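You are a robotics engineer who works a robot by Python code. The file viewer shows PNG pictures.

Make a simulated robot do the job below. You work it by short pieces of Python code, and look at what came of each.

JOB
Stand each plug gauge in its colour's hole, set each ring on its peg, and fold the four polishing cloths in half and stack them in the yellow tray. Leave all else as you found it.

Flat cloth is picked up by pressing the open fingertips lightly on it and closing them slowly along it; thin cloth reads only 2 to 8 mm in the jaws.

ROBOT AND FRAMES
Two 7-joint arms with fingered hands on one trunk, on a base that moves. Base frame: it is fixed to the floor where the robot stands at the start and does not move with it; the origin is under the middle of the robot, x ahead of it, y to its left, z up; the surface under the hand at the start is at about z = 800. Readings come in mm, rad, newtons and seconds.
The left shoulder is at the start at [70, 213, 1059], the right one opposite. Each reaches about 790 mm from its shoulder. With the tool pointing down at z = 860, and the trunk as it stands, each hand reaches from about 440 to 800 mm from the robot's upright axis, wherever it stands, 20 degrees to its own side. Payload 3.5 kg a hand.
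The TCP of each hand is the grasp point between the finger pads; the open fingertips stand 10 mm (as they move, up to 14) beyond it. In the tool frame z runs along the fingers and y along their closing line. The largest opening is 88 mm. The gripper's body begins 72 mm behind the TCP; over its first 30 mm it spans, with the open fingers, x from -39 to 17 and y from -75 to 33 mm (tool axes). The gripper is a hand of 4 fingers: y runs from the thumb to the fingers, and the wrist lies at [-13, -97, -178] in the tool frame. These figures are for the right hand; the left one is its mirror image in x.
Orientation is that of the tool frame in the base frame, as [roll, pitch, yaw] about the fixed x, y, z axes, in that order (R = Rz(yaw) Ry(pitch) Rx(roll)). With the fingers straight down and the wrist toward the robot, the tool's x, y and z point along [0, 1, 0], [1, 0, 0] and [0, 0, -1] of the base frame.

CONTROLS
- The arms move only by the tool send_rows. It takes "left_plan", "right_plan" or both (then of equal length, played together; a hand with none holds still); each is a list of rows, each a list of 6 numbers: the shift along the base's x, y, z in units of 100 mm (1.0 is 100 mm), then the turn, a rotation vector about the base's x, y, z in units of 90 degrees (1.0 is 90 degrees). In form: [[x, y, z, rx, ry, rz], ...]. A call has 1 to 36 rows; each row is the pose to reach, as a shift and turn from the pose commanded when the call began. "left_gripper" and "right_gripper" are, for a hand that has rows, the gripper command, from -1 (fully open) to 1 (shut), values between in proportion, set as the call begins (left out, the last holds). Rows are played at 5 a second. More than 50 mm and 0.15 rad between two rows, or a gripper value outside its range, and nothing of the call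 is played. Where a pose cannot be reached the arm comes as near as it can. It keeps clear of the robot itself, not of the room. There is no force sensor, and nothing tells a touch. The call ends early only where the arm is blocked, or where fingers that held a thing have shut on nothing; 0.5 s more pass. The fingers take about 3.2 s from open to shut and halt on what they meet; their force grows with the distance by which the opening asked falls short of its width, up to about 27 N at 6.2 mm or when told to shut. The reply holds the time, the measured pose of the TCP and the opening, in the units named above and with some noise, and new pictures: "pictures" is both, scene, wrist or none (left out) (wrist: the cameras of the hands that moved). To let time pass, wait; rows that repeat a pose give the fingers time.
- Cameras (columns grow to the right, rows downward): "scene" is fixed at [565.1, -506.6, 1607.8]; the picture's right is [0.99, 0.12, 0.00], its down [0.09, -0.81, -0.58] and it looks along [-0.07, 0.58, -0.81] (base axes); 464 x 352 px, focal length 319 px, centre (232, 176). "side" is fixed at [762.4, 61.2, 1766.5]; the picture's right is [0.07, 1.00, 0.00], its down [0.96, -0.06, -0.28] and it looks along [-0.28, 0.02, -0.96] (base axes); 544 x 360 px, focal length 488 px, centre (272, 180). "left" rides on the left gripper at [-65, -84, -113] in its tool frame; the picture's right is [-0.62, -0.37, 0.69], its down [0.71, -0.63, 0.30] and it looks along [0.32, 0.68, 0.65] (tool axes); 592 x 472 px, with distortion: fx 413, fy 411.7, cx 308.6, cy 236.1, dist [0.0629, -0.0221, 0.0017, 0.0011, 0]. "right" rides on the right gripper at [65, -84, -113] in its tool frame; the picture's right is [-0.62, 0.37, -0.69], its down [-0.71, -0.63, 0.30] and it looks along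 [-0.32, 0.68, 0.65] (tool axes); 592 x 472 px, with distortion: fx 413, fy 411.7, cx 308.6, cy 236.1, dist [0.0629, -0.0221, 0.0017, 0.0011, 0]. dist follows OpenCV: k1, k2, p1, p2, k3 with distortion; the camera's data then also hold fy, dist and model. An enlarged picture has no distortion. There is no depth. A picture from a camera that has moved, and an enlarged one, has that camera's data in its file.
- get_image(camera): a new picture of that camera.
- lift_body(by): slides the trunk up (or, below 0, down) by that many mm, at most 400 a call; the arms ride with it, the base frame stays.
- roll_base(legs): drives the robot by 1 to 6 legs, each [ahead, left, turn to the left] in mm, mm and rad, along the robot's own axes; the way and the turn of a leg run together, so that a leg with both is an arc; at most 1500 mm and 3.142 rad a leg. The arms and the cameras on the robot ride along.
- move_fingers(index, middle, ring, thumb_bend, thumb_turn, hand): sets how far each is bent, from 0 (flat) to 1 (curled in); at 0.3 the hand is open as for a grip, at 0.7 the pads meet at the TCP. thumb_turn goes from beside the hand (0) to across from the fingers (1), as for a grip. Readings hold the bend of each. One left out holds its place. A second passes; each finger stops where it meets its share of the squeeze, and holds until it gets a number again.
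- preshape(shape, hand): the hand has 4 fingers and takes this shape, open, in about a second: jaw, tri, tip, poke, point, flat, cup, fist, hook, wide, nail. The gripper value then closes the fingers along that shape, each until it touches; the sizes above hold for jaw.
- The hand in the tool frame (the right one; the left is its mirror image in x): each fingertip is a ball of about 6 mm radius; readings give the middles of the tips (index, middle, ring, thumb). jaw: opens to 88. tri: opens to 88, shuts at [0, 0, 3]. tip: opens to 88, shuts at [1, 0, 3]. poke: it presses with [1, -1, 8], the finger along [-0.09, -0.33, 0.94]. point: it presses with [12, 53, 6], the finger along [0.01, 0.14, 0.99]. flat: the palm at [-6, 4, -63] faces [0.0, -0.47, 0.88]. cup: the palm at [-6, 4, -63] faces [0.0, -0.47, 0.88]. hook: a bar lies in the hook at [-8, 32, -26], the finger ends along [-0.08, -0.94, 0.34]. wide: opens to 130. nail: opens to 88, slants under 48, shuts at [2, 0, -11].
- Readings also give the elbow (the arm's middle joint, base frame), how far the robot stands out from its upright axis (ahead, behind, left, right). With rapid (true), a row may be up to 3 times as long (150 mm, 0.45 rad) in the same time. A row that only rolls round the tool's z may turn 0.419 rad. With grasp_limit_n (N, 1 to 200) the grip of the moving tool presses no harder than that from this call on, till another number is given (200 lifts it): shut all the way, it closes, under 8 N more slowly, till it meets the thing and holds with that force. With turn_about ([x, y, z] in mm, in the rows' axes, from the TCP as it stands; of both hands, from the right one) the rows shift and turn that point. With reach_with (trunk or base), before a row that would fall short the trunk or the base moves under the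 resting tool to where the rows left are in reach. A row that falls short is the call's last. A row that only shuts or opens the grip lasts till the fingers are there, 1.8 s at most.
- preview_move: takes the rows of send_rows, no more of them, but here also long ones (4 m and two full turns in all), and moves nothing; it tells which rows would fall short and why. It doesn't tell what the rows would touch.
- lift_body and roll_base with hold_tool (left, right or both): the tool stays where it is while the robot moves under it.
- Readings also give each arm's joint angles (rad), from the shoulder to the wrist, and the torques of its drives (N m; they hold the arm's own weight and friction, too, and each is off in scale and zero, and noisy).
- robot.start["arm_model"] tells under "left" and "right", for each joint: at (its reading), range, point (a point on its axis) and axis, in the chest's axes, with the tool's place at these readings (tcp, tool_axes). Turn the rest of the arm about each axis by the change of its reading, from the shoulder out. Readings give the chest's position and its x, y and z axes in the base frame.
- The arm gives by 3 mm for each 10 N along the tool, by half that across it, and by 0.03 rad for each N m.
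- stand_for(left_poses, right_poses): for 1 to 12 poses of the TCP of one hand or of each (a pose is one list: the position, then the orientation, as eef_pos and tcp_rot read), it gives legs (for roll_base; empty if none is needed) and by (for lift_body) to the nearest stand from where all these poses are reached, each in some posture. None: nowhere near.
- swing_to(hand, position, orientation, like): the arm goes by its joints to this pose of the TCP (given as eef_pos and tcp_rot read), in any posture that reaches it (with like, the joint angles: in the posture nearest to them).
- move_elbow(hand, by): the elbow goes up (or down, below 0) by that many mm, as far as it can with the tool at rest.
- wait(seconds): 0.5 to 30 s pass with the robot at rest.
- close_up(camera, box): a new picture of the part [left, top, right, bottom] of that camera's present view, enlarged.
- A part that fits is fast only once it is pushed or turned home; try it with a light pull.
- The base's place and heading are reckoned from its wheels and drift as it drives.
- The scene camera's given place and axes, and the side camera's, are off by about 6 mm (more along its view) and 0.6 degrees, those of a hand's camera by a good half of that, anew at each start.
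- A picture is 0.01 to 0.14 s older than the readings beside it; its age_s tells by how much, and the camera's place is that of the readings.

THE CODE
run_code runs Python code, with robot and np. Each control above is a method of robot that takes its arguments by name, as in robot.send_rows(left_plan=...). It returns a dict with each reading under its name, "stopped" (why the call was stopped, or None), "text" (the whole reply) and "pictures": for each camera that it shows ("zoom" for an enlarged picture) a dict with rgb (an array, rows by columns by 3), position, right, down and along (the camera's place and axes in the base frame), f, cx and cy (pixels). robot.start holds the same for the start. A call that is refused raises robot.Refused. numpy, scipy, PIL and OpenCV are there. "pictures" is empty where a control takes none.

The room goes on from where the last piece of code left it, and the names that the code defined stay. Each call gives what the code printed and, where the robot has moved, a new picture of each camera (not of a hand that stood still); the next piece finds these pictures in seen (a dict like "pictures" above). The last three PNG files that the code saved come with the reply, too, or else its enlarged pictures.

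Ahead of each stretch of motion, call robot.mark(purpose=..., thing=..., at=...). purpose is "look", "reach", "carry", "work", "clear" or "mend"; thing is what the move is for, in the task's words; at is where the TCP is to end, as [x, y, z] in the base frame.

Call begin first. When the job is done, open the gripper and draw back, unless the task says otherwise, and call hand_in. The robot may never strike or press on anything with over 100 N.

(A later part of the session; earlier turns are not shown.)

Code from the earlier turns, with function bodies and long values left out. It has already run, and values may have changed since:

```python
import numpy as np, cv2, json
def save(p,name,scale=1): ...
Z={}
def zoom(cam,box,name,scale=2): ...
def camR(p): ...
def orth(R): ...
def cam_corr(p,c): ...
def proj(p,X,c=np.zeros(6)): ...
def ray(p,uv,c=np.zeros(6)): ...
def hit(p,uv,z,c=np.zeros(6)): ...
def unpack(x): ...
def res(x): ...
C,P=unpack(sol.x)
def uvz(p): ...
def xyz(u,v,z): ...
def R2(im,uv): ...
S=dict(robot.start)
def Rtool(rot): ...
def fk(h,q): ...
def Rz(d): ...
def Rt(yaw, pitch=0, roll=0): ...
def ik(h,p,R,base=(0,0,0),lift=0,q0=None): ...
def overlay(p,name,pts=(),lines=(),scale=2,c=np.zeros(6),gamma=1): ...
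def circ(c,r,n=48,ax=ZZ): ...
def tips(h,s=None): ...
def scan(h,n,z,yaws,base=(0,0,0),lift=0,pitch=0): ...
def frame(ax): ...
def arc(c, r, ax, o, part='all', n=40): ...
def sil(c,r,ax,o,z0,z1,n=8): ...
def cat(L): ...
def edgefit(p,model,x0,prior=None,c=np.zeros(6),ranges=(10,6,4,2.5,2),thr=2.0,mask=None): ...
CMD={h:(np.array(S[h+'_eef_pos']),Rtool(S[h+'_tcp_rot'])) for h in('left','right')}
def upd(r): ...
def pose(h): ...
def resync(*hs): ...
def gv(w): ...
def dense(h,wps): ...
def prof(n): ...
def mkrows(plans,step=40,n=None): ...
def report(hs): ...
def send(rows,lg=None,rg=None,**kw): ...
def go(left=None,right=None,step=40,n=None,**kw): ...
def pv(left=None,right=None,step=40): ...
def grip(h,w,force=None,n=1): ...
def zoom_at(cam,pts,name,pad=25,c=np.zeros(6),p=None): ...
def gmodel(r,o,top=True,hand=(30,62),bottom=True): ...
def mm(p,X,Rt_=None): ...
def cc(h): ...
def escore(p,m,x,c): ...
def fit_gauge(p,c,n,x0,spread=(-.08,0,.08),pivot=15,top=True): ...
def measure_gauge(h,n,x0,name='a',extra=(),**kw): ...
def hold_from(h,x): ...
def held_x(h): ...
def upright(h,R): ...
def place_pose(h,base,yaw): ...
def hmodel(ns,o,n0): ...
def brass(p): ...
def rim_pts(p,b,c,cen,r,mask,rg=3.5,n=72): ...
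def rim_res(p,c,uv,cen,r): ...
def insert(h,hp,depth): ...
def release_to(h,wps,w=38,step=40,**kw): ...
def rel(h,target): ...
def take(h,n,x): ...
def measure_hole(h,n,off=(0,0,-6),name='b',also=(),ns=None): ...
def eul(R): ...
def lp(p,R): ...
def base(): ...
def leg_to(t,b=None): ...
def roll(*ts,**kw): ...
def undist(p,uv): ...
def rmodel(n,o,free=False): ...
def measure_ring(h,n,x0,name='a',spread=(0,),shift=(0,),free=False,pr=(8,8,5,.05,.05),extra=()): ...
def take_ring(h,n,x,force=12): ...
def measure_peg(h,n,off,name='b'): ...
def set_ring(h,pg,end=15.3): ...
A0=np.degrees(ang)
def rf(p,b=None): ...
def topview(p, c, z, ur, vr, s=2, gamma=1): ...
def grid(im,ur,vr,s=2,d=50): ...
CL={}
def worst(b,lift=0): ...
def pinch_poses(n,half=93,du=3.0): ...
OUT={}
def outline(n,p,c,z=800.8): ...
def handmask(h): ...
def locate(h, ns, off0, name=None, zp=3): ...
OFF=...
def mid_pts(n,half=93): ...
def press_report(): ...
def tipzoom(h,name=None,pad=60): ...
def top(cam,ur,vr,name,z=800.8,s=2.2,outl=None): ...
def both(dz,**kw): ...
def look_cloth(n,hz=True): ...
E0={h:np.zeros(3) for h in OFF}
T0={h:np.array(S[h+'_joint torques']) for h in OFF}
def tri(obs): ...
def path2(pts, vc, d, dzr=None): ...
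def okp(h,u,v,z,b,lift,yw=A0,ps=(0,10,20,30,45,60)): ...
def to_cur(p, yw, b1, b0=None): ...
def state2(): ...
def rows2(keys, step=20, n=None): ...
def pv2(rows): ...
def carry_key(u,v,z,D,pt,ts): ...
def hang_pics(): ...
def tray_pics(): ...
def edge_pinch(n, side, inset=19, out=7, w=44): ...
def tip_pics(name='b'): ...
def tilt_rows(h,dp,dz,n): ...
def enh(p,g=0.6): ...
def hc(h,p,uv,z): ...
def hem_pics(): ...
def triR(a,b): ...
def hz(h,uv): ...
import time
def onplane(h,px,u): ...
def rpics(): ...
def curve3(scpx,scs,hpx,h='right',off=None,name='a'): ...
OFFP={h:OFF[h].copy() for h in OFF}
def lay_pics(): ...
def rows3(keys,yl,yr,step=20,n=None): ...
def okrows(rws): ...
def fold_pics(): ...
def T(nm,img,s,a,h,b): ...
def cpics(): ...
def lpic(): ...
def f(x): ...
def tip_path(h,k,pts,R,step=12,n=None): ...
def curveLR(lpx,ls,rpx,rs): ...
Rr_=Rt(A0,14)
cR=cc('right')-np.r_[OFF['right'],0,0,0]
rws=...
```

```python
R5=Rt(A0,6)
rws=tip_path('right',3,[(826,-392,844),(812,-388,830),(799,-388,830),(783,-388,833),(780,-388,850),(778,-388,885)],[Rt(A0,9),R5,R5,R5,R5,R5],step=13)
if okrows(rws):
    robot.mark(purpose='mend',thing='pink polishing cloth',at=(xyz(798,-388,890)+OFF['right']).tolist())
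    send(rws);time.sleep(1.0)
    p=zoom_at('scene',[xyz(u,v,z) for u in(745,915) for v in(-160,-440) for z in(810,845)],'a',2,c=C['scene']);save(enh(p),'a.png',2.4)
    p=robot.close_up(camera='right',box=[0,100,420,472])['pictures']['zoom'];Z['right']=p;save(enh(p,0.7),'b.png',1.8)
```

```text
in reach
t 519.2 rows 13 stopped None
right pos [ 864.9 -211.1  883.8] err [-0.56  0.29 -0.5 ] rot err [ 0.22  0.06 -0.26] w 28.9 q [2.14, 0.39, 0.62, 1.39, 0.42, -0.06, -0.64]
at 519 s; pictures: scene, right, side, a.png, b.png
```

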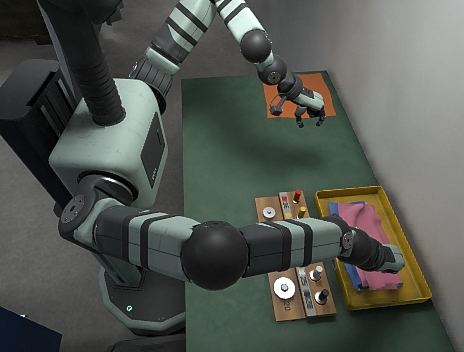

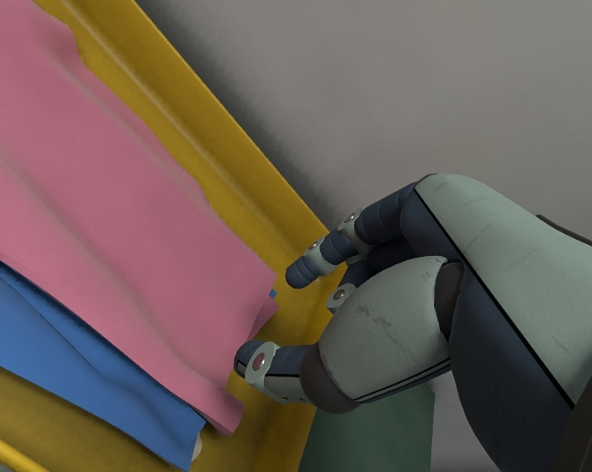

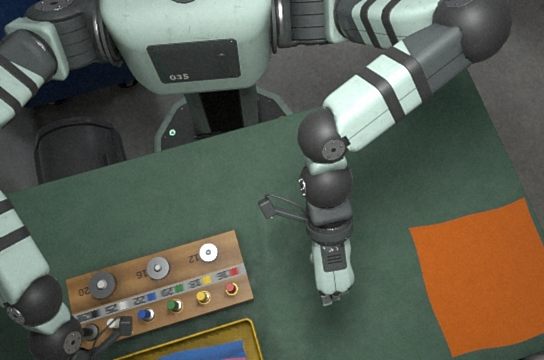

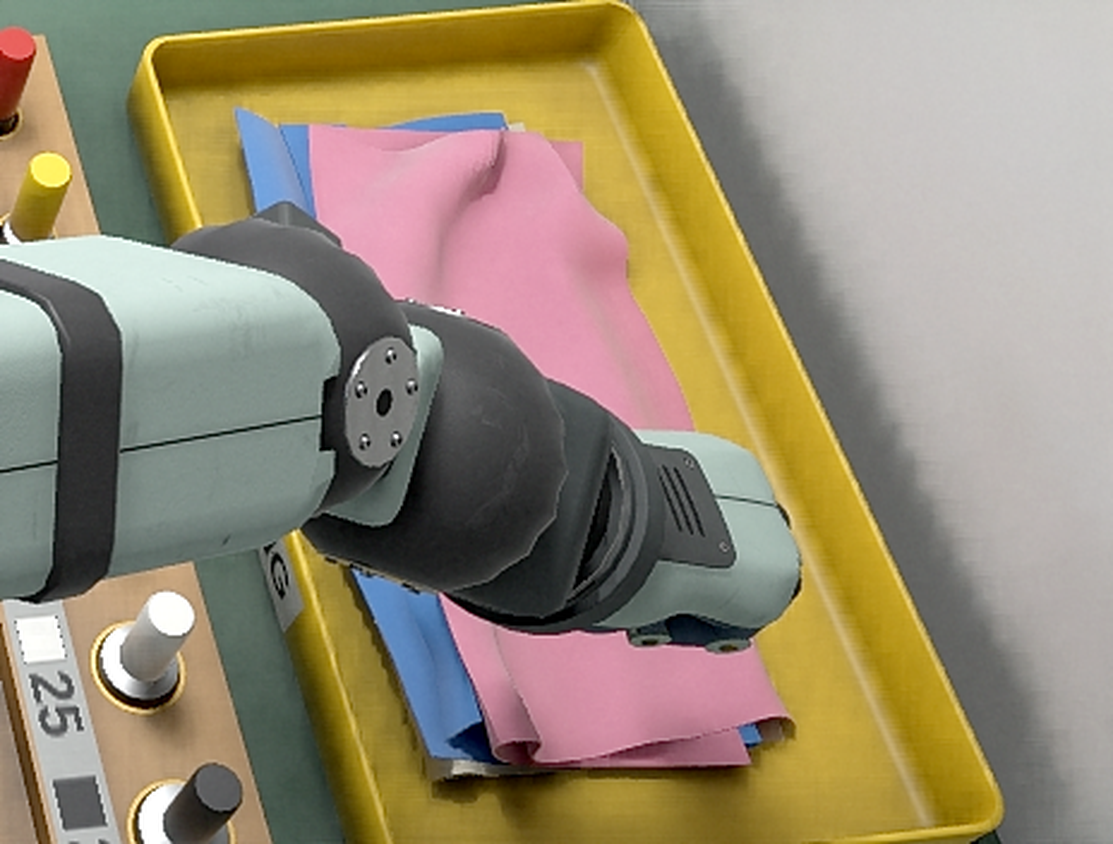

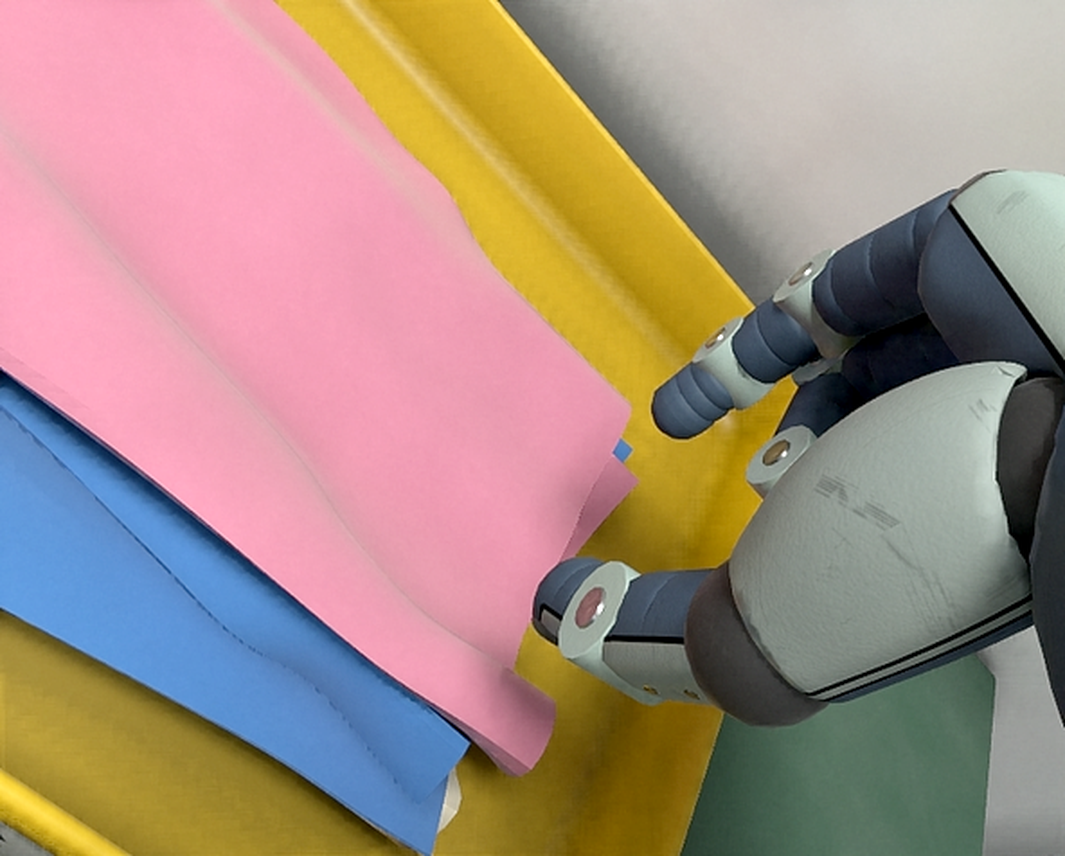

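```python
p=zoom_at('scene',[xyz(u,v,z) for u in(835,905) for v in(-400,-440) for z in(803,825)],'c',2,c=C['scene']);save(enh(p),'c.png',2.0)
p=robot.close_up(camera='right',box=[220,230,320,340])['pictures']['zoom'];Z['right']=p;save(enh(p,0.9),'b.png',1.4)
```

```text
at 519 s; pictures: c.png, b.png
```

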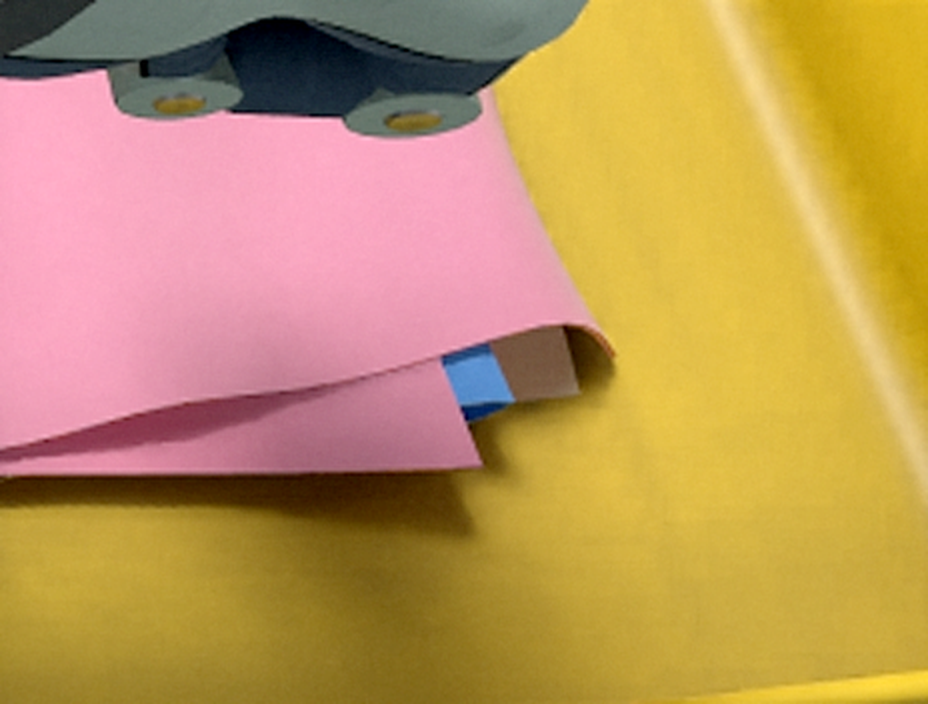

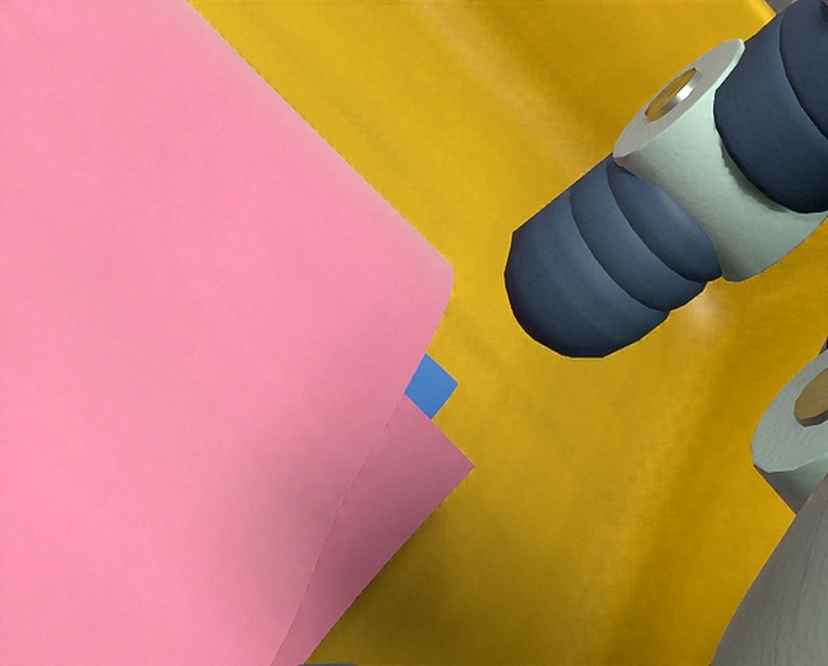

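```python
cR=cc('right')-np.r_[OFF['right'],0,0,0]
for nm,s,b in [('lower corner',(481,464),(474,466)),('blue',(514,401),(457,384)),('cross',(442,358),(405,394)),('crest',(575,325),(452,290)),('top corner',(615,356),(452,265))]:
    X,e=tri([(Z['c'],np.array(s)/2.0,C['scene']),(Z['right'],np.array(b)/1.4,cR)]);print(nm,uvz(X).round(1),e)
print([uvz(hit(Z['c'],np.array((615,356))/2.0,z,C['scene'])).round(1) for z in (804,808)],uvz(hit(Z['c'],np.array((579,393))/2.0,805,C['scene'])))
```

```text
lower corner [ 868.5 -429.6  810.4] [0.1, 0.1]
blue [ 875.  -423.3  810.3] [0.1, 0.1]
cross [ 868.6 -418.1  810.6] [0.2, 0.2]
crest [ 883.8 -416.6  811.7] [0.8, 0.8]
top corner [ 891.2 -418.4  805.7] [0.2, 0.2]
[array([ 892., -418.,  804.]), array([ 889.7, -419. ,  808. ])] [ 885.68 -421.83  805.  ]
at 519 s; pictures: none, as the robot has not moved
```

```python
print(CL['orange'])
for k,e in OUT['orange'].items(): print(k,np.round([uvz(x)[:2] for x in e[::max(1,len(e)//8)]]).tolist(),np.round(uvz(e[-1])[:2]))
p=robot.get_image(camera='side')['pictures']['side'];save((p['rgb']/255.)**0.6*255,'a.png',2)
p=robot.get_image(camera='scene')['pictures']['scene'];save((p['rgb']/255.)**0.6*255,'b.png',2)
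```

```text
{'nl': array([664.43, 454.13, 800.34]), 'nr': array([655.22, 204.32, 800.55]), 'fr': array([905.83, 192.97, 800.48]), 'fl': array([915.66, 441.4 , 800.5 ])}
nlnr [[665.0, 447.0], [668.0, 416.0], [669.0, 386.0], [667.0, 356.0], [665.0, 326.0], [665.0, 296.0], [664.0, 266.0], [660.0, 236.0]] [656. 212.]
flfr [[915.0, 434.0], [914.0, 404.0], [915.0, 374.0], [918.0, 344.0], [918.0, 314.0], [914.0, 284.0], [909.0, 254.0], [906.0, 224.0]] [906. 200.]
nlfl [[672.0, 452.0], [702.0, 448.0], [732.0, 447.0], [763.0, 446.0], [793.0, 444.0], [823.0, 442.0], [854.0, 443.0], [884.0, 438.0]] [908. 441.]
nrfr [[663.0, 203.0], [693.0, 204.0], [723.0, 199.0], [753.0, 195.0], [783.0, 191.0], [813.0, 190.0], [844.0, 191.0], [874.0, 193.0]] [898. 192.]
at 519 s; pictures: a.png, b.png
```

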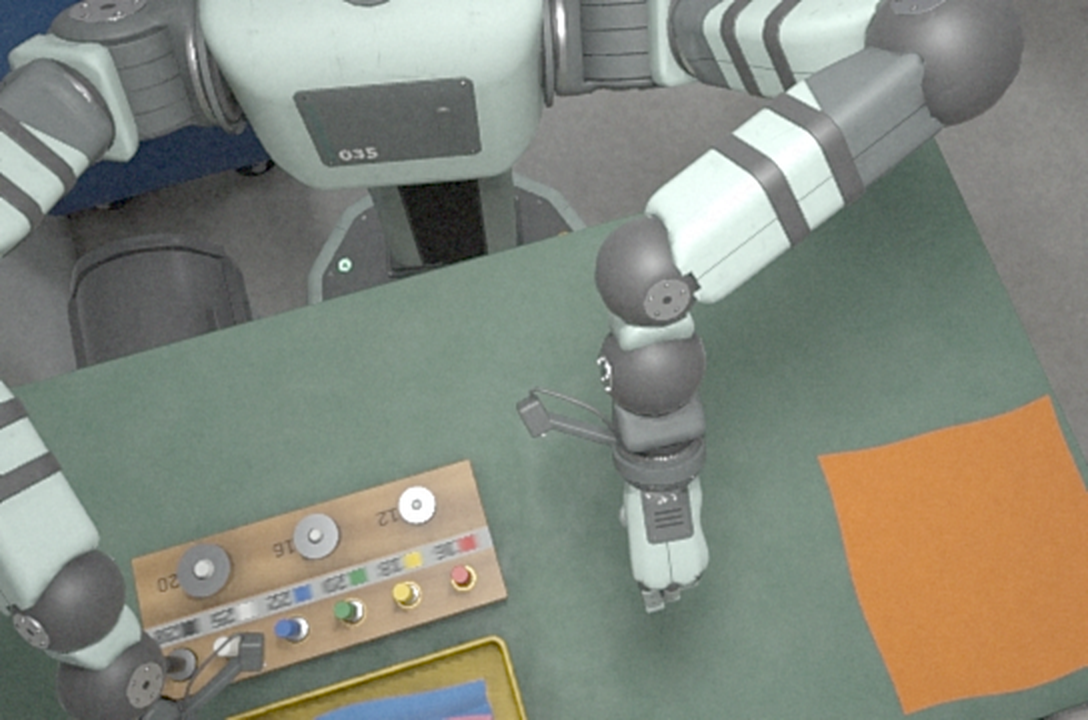

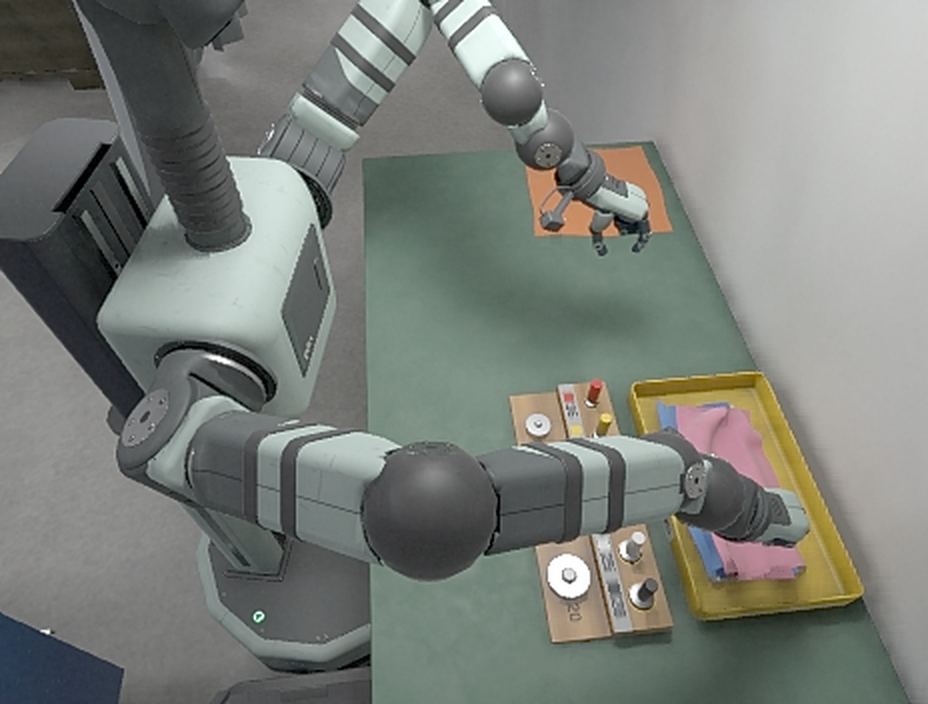

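```python
np.set_printoptions(precision=2,suppress=True)
E={a:np.array([uvz(x) for x in e]) for a,e in OUT['orange'].items()}
def at_v(e,v): o=np.argsort(e[:,1]);return np.interp(v,e[o,1],e[o,0])
def at_u(e,u): o=np.argsort(e[:,0]);return np.interp(u,e[o,0],e[o,1])
print('mid u by v',[(v,round((at_v(E['nlnr'],v)+at_v(E['flfr'],v))/2,1)) for v in range(205,445,30)])
print('sides',at_u(E['nlfl'],790),at_u(E['nrfr'],781))
for bu,bv,hd in [(165,185,0),(165,185,8),(165,185,13),(165,185,20),(165,150,13),(165,150,20),(150,200,13)]:
    b=np.r_[xyz(bu,bv,0)[:2],hd];out=[]
    for h,(u,v) in (('left',(790,426)),('right',(782,210))):
        e,q=ik(h,xyz(u,v,808),Rt(A0-2,0),b,0,S[h+'_joint angles']);out.append((round(e,1),q.round(2).tolist()))
    print(bu,bv,hd,out)
print(S['chest position'],S['stands out'])
```

```text
mid u by v [(205, np.float64(781.1)), (235, np.float64(783.6)), (265, np.float64(787.5)), (295, np.float64(790.6)), (325, np.float64(791.6)), (355, np.float64(792.1)), (385, np.float64(791.9)), (415, np.float64(791.4))]
sides 444.6610830364859 191.35133930481769
165 185 0 [(np.float64(0.0), [2.16, 0.98, 0.63, 1.71, 0.68, 0.23, -0.73]), (np.float64(0.0), [1.37, -0.38, 2.06, 0.57, 0.94, 0.89, -1.36])]
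165 185 8 [(np.float64(0.0), [2.05, 0.73, 0.71, 1.59, 0.62, 0.16, -0.69]), (np.float64(0.0), [1.88, -0.31, 0.81, 1.01, 0.82, -0.05, -0.15])]
165 185 13 [(np.float64(0.0), [1.99, 0.59, 0.75, 1.49, 0.6, 0.11, -0.68]), (np.float64(0.0), [1.93, -0.18, 0.8, 1.16, 0.83, 0.01, -0.08])]
165 185 20 [(np.float64(0.0), [1.93, 0.39, 0.79, 1.34, 0.57, 0.03, -0.68]), (np.float64(0.0), [1.98, -0.01, 0.77, 1.35, 0.84, 0.08, -0.0])]
165 150 13 [(np.float64(0.0), [2.0, 0.66, 0.72, 1.47, 0.56, 0.07, -0.75]), (np.float64(0.0), [1.88, -0.28, 0.83, 1.01, 0.88, -0.03, -0.11])]
165 150 20 [(np.float64(0.0), [1.93, 0.45, 0.76, 1.32, 0.54, -0.01, -0.74]), (np.float64(0.0), [1.94, -0.12, 0.78, 1.23, 0.87, 0.03, 0.0])]
150 200 13 [(np.float64(0.0), [1.96, 0.52, 0.76, 1.41, 0.6, 0.07, -0.66]), (np.float64(0.0), [1.91, -0.16, 0.77, 1.12, 0.8, -0.02, -0.13])]
[196.2, -44.6, 1060.3] [710.0, 260.0, 440.0, 390.0]
at 519 s; pictures: none, as the robot has not moved
```

```python
OS=np.r_[xyz(165,185,0)[:2],13.0]
PO={'left':(791,426),'right':(781.5,210)};YO=A0-2.3
pl={}
for h in PO:
    p_,y_=to_cur(xyz(*PO[h],895),YO,OS);pl[h]=(p_,Rt(y_,0));print(h,uvz(p_))
rws=mkrows({'left':[pl['left']],'right':[(xyz(795,-330,915)+OFF['right'],Rt(A0-4,4)),pl['right']]},40)
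if okrows(rws):
    robot.mark(purpose='reach',thing='orange polishing cloth',at=xyz(786,318,895).tolist())
    send(rws,lg=32,rg=32,grasp_limit_n=7)
    p=zoom_at('scene',[xyz(u,v,z) for u in(745,915) for v in(-160,-440) for z in(810,845)],'a',2,c=C['scene']);save(enh(p),'a.png',2.0)
    roll(tuple(OS));print(uvz(np.r_[base()[:2],0]))
    for h in('left','right'): OFF[h]=locate(h,['orange'],OFFP[h].copy())
```

```text
left [841.21  19.79 895.  ]
right [ 786.92 -189.5   895.  ]
in reach
t 522.0 rows 8 stopped None
left pos [816.2 207.5 895.2] err [0.56 0.69 0.2 ] rot err [-0.11  0.03 -0.26] w 33.1 q [2.14, 0.61, 0.85, 1.49, 0.78, -0.01, -0.71]
right pos [809.4  -9.3 895. ] err [0.04 0.01 0.  ] rot err [0.23 0.2  0.03] w 30.6 q [2.12, -0.16, 0.84, 1.2, 0.88, -0.15, -0.09]
legs [[-41.52, 268.15, 0.21]] took 2.6 stopped None base [122.9  213.5   13.41]
left pos [674.6 594.7 894.7] err [0. 0. 0.] rot err [0. 0. 0.] w 33.1 q [2.14, 0.61, 0.85, 1.49, 0.78, -0.01, -0.71]
right pos [713.9 382.1 894.6] err [0. 0. 0.] rot err [0. 0. 0.] w 30.6 q [2.12, -0.17, 0.83, 1.19, 0.89, -0.15, -0.09]
[167.4  180.73   0.  ]
left world offset [  6.58 -12.08   4.77] (u,v) [  3.72 -13.24] rot [-0.06, -0.01, -0.75] (51, 63, 0.26)
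right world offset [ 2.81 -2.2  -4.16] (u,v) [ 2.25 -2.77] rot [-0.02, -0.03, -0.36] (57, 66, 0.23)
at 525 s; pictures: scene, right, left, side, a.png, lh.png, rh.png
```

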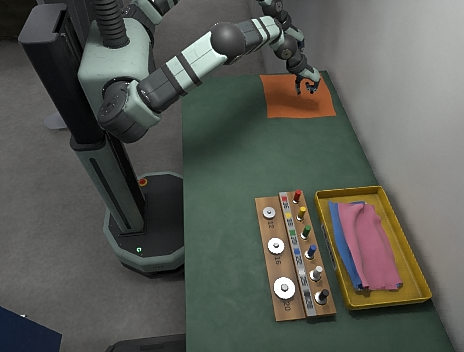

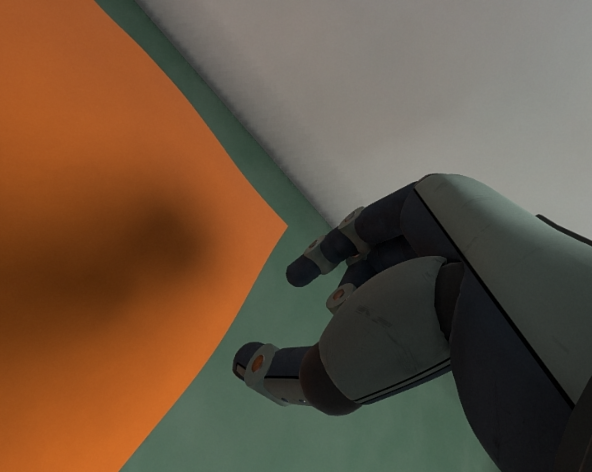

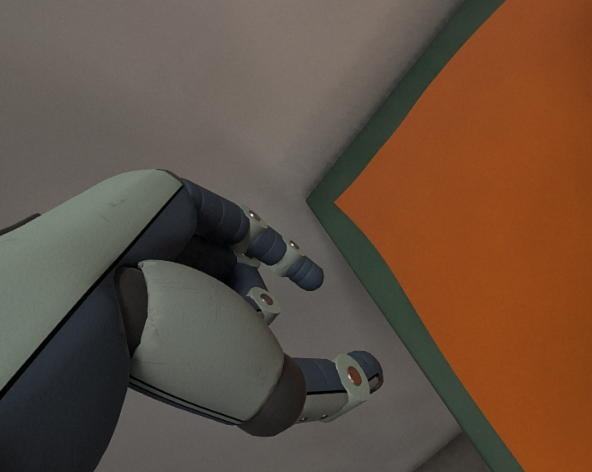

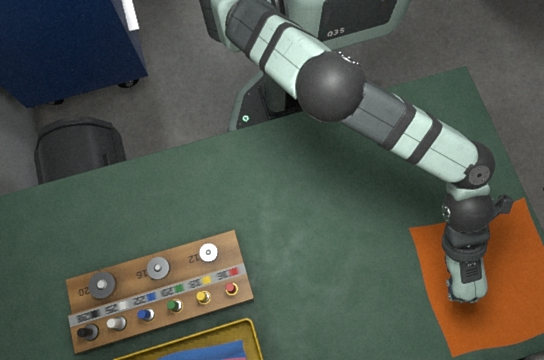

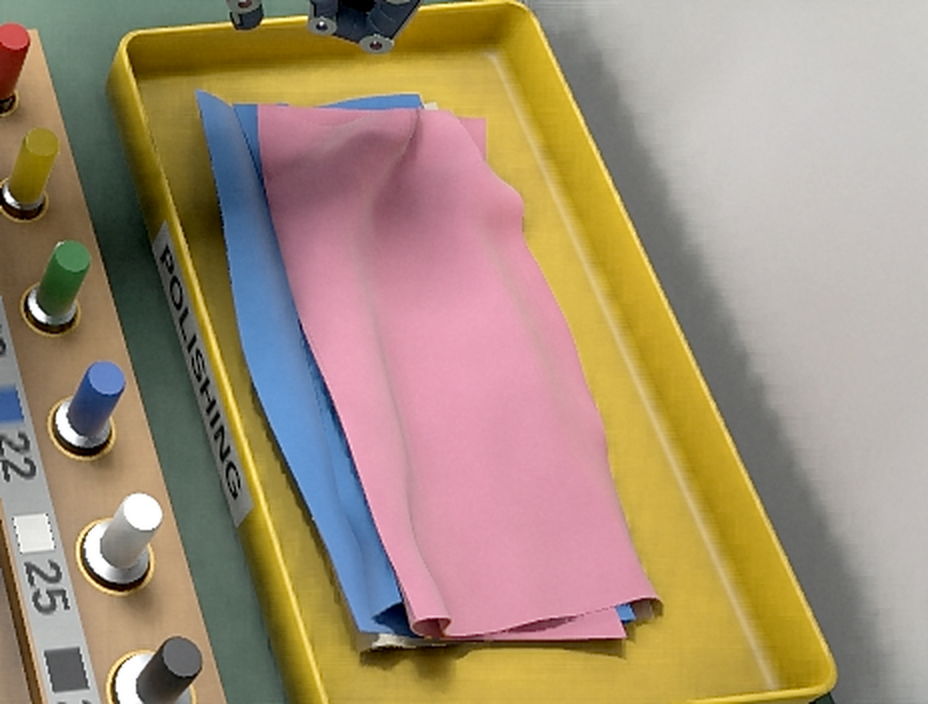

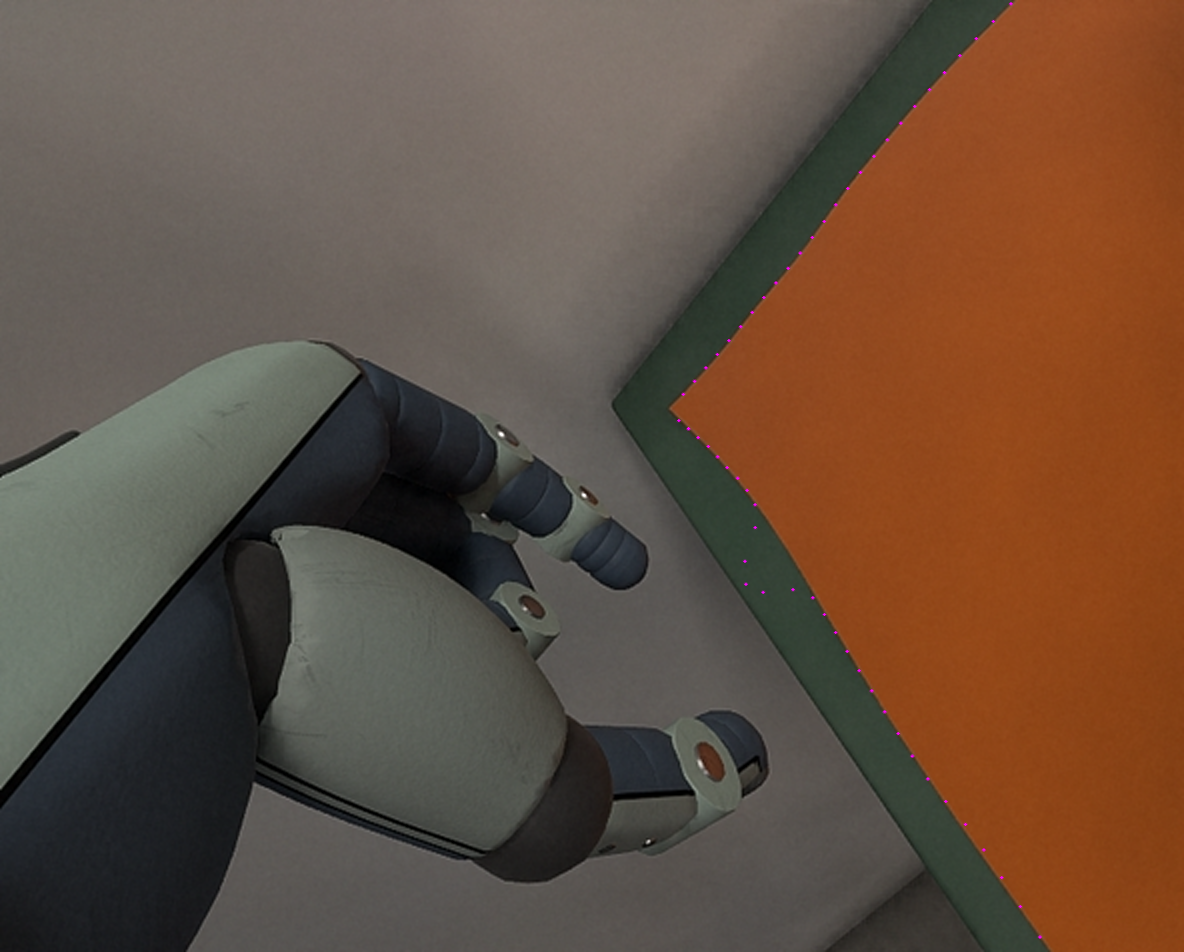

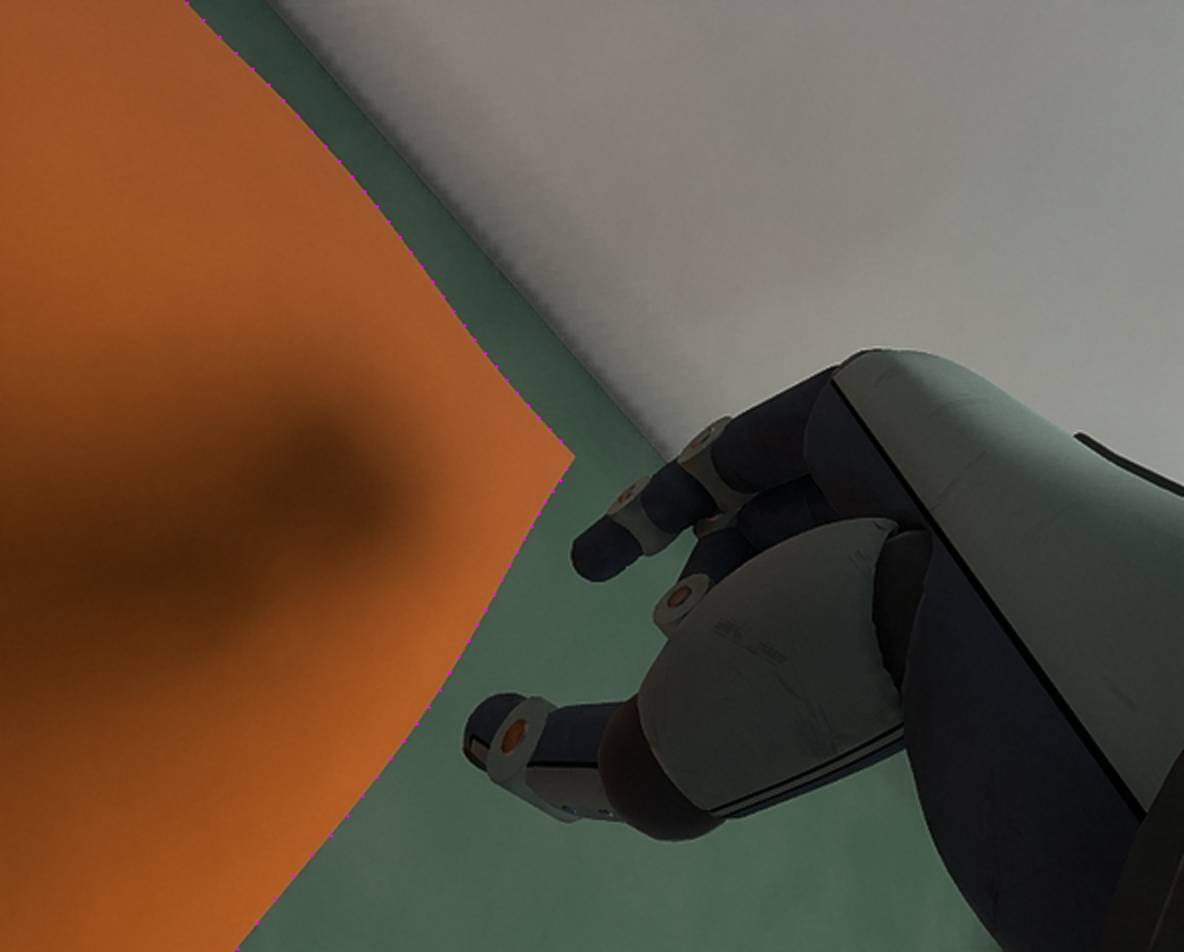

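```python
def corner_obs(h,X):
    p0=robot.get_image(camera=h)['pictures'][h];c=cc(h);uv=proj(p0,np.array([X]),c)[0]
    b=[int(max(uv[0]-45,0)),int(max(uv[1]-36,0)),int(min(uv[0]+45,592)),int(min(uv[1]+36,472))]
    p=robot.close_up(camera=h,box=b)['pictures']['zoom'];im=p['rgb'].astype(float)
    m=((im[...,0]>1.35*im[...,1])&(im[...,0]>1.9*im[...,2])).astype(np.uint8)
    cs,_=cv2.findContours(m,cv2.RETR_EXTERNAL,cv2.CHAIN_APPROX_NONE);k=max(cs,key=cv2.contourArea)[:,0]
    i=np.argmin(k[:,0]) if h=='left' else np.argmax(k[:,0]);ex=k[np.abs(k[:,0]-k[i,0])<=1].mean(0)+0.5
    return p,ex,c
CO={h:[corner_obs(h,xyz(*CL['orange'][k][:2],800.8)+OFF[h])] for h,k in(('left','fl'),('right','fr'))}
ZC={'left':813.1,'right':805.3};PIT={'left':0.2,'right':-0.1}
tg_={h:xyz(*PO[h],0)+np.r_[OFF[h][:2],ZC[h]+17] for h in PO}
rws=mkrows({h:[(tg_[h],Rt(YO,PIT[h]))] for h in PO},25)
if okrows(rws):
    robot.mark(purpose='reach',thing='orange polishing cloth',at=xyz(786,318,826).tolist())
    send(rws)
    for h,k in(('left','fl'),('right','fr')):
        CO[h].append(corner_obs(h,xyz(*CL['orange'][k][:2],800.8)+OFF[h]))
        X,e=tri(CO[h]);print(h,'corner told',uvz(X),e,'true',CL['orange'][k],'tips',[uvz(t) for t in tips(h)[[0,3]]],[o[1] for o in CO[h]])
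        locate(h,['orange'],OFF[h].copy())
    tip_pics()
```

```text
in reach
t 526.3 rows 6 stopped None
left pos [682.  580.1 830. ] err [-0.71  0.57 -0.1 ] rot err [-0.21  0.19 -0.03] w 33.1 q [2.0, 0.57, 0.82, 1.47, 0.67, 0.09, -0.68]
right pos [717.8 377.1 822.4] err [-0.03  0.37  0.1 ] rot err [-0.17 -0.34 -0.2 ] w 30.6 q [1.98, -0.18, 0.77, 1.2, 0.82, -0.02, -0.05]
left corner told [924.63 427.86 800.62] [0.3, 0.3] true [915.66 441.4  800.5 ] tips [array([816.64, 412.75, 827.39]), array([770.88, 414.61, 828.01])] [array([308.83, 227.83]), array([320.93, 235.5 ])]
left world offset [  6.12 -12.22   3.46] (u,v) [  3.24 -13.27] rot [-1.21, 0.05, -1.76] (28, 53, 0.29)
right corner told [912.13 187.02 792.3 ] [0.1, 0.1] true [905.83 192.97 800.48] tips [array([805.51, 207.14, 819.28]), array([761.35, 209.17, 820.62])] [array([307.7, 251.5]), array([294.12, 256.  ])]
right world offset [ 1.86 -2.04 -4.69] (u,v) [ 1.35 -2.4 ] rot [0.12, 0.03, -0.07] (29, 55, 0.21)
at 526 s; pictures: scene, right, left, side, lh.png, rh.png, b.png
```

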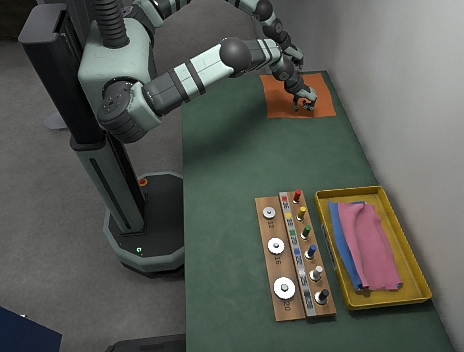

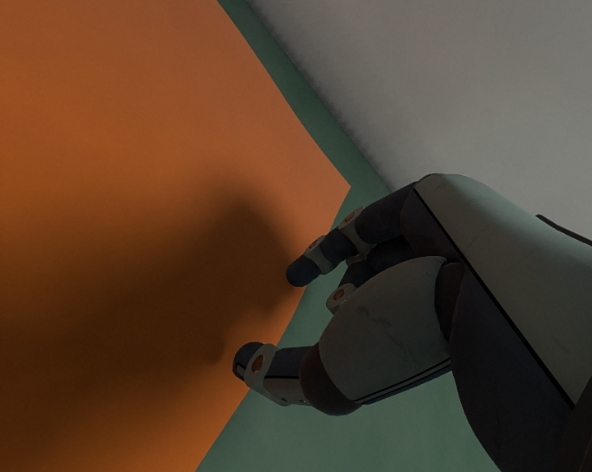

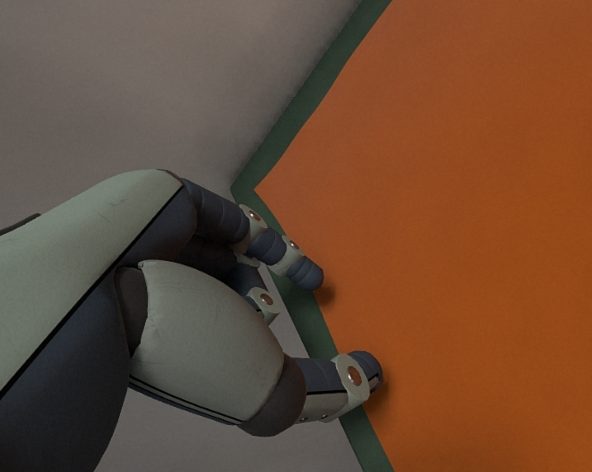

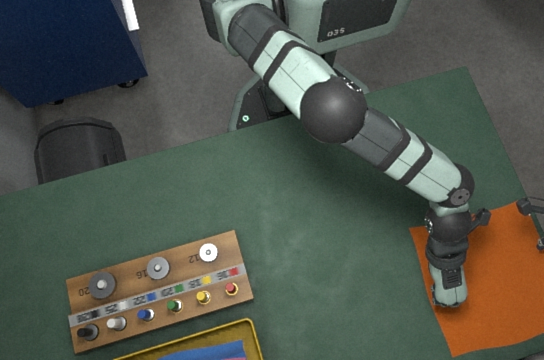

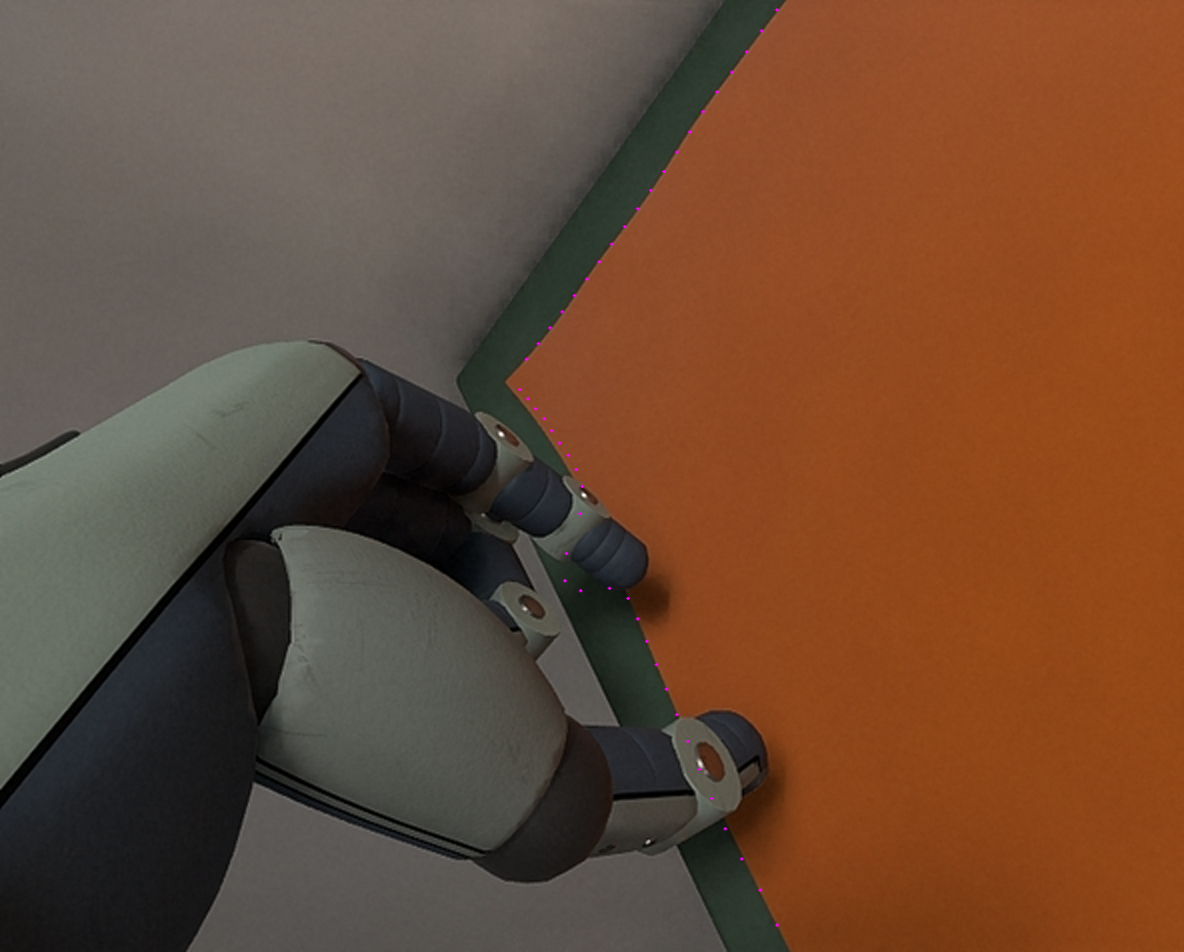

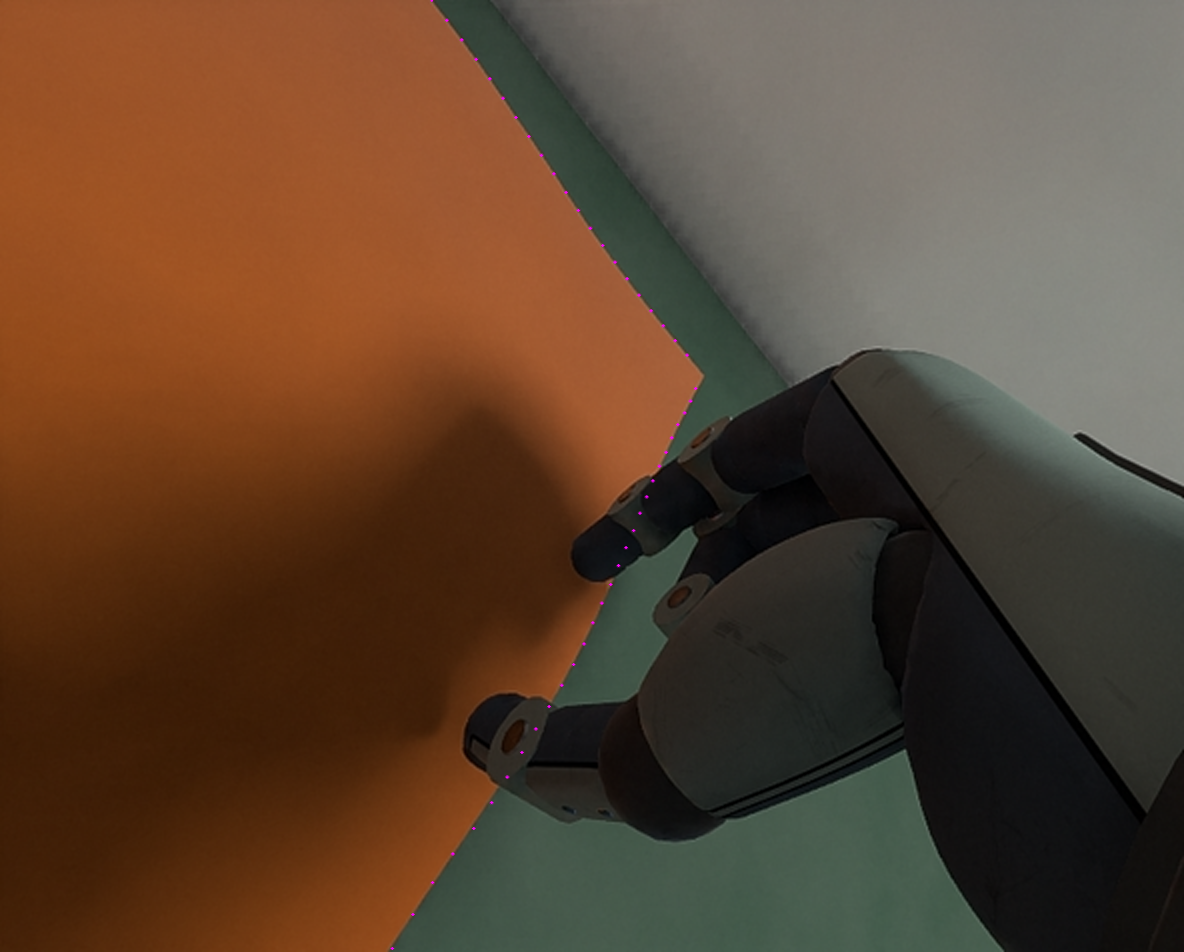

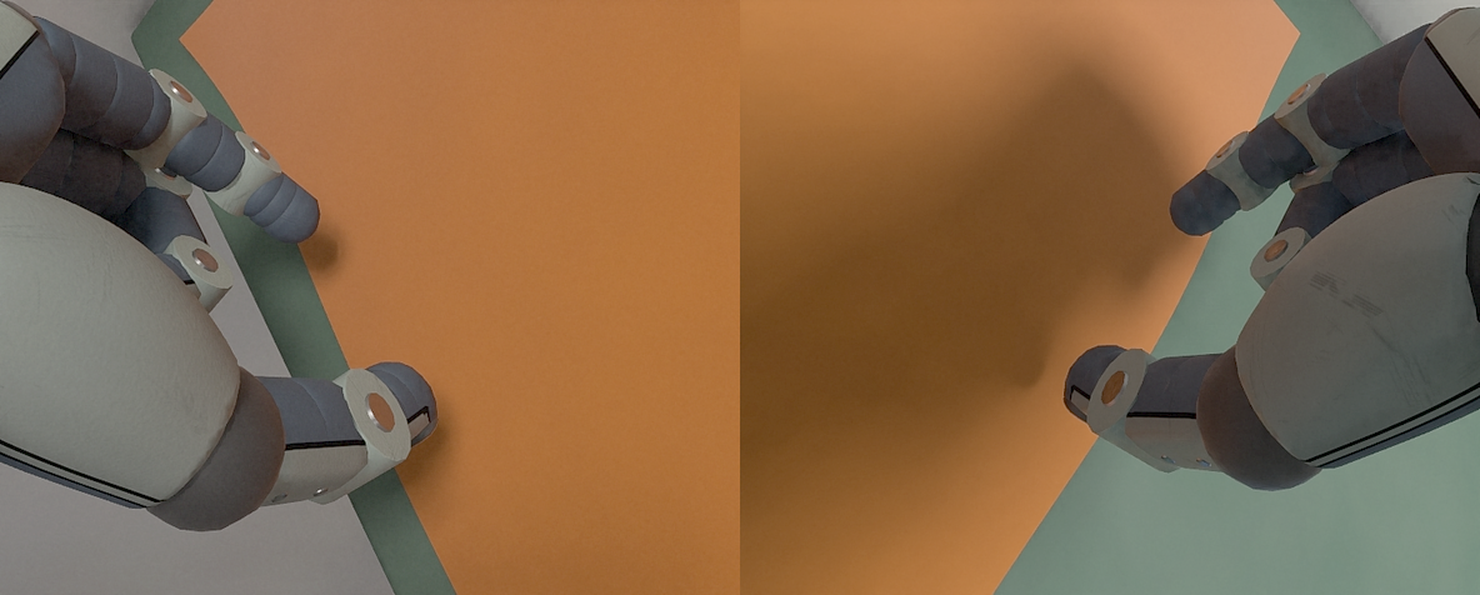

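```python
TG={'left':xyz(798.3,412.5,809.0),'right':xyz(786,205.5,801.2)}
for h in TG: T0[h]=np.array(S[h+'_joint torques']);E0[h]=pose(h)[0]-CMD[h][0];E0[h][:2]=0
PIT={'left':0.5,'right':0.2}
rws=mkrows({h:[(TG[h]+[0,0,11],Rt(YO,PIT[h])),(TG[h],Rt(YO,PIT[h]))] for h in TG},6)
robot.mark(purpose='reach',thing='orange polishing cloth',at=xyz(786,318,808).tolist())
send(rws);press_report();print([[uvz(t) for t in tips(h)[[0,3]]] for h in TG]);tip_pics()
p=zoom_at('scene',[xyz(u,v,z) for u in(650,920) for v in(185,455) for z in(800,840)],'a',2,c=C['scene']);save(enh(p),'a.png',2.0)
```

```text
t 528.2 rows 7 stopped None
left pos [685.4 580.3 811.7] err [-0.86  0.22  2.7 ] rot err [ 0.13 -0.08  0.03] w 33.1 q [1.96, 0.55, 0.81, 1.45, 0.63, 0.12, -0.69]
right pos [720.5 376.  806.1] err [0.09 0.46 4.9 ] rot err [ 0.   -0.01 -0.26] w 33.5 q [1.94, -0.18, 0.75, 1.16, 0.79, -0.01, -0.05]
right rise [0.09 0.46 4.8 ] dtorque [-4.08 -1.01 -0.83  1.81 -0.02 -0.47 -0.07] [[-0.3, 21.1, 3.0], [-7.4, -3.0, -39.5], [-21.5, -6.1, -46.6], [-1.5, -22.4, 2.8]]
left rise [-0.86  0.22  2.8 ] dtorque [-1.44 -0.38 -0.92  0.17  0.41 -0.39 -0.04] [[0.2, 22.5, 2.6], [6.9, -3.2, -38.2], [21.5, -6.0, -47.4], [0.2, -23.3, 2.0]]
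[[array([820.03, 412.22, 809.34]), array([774.26, 414.04, 809.45])], [array([807.26, 204.69, 803.18]), array([763.75, 205.43, 803.22])]]
at 528 s; pictures: scene, right, left, side, b.png, a.png
```

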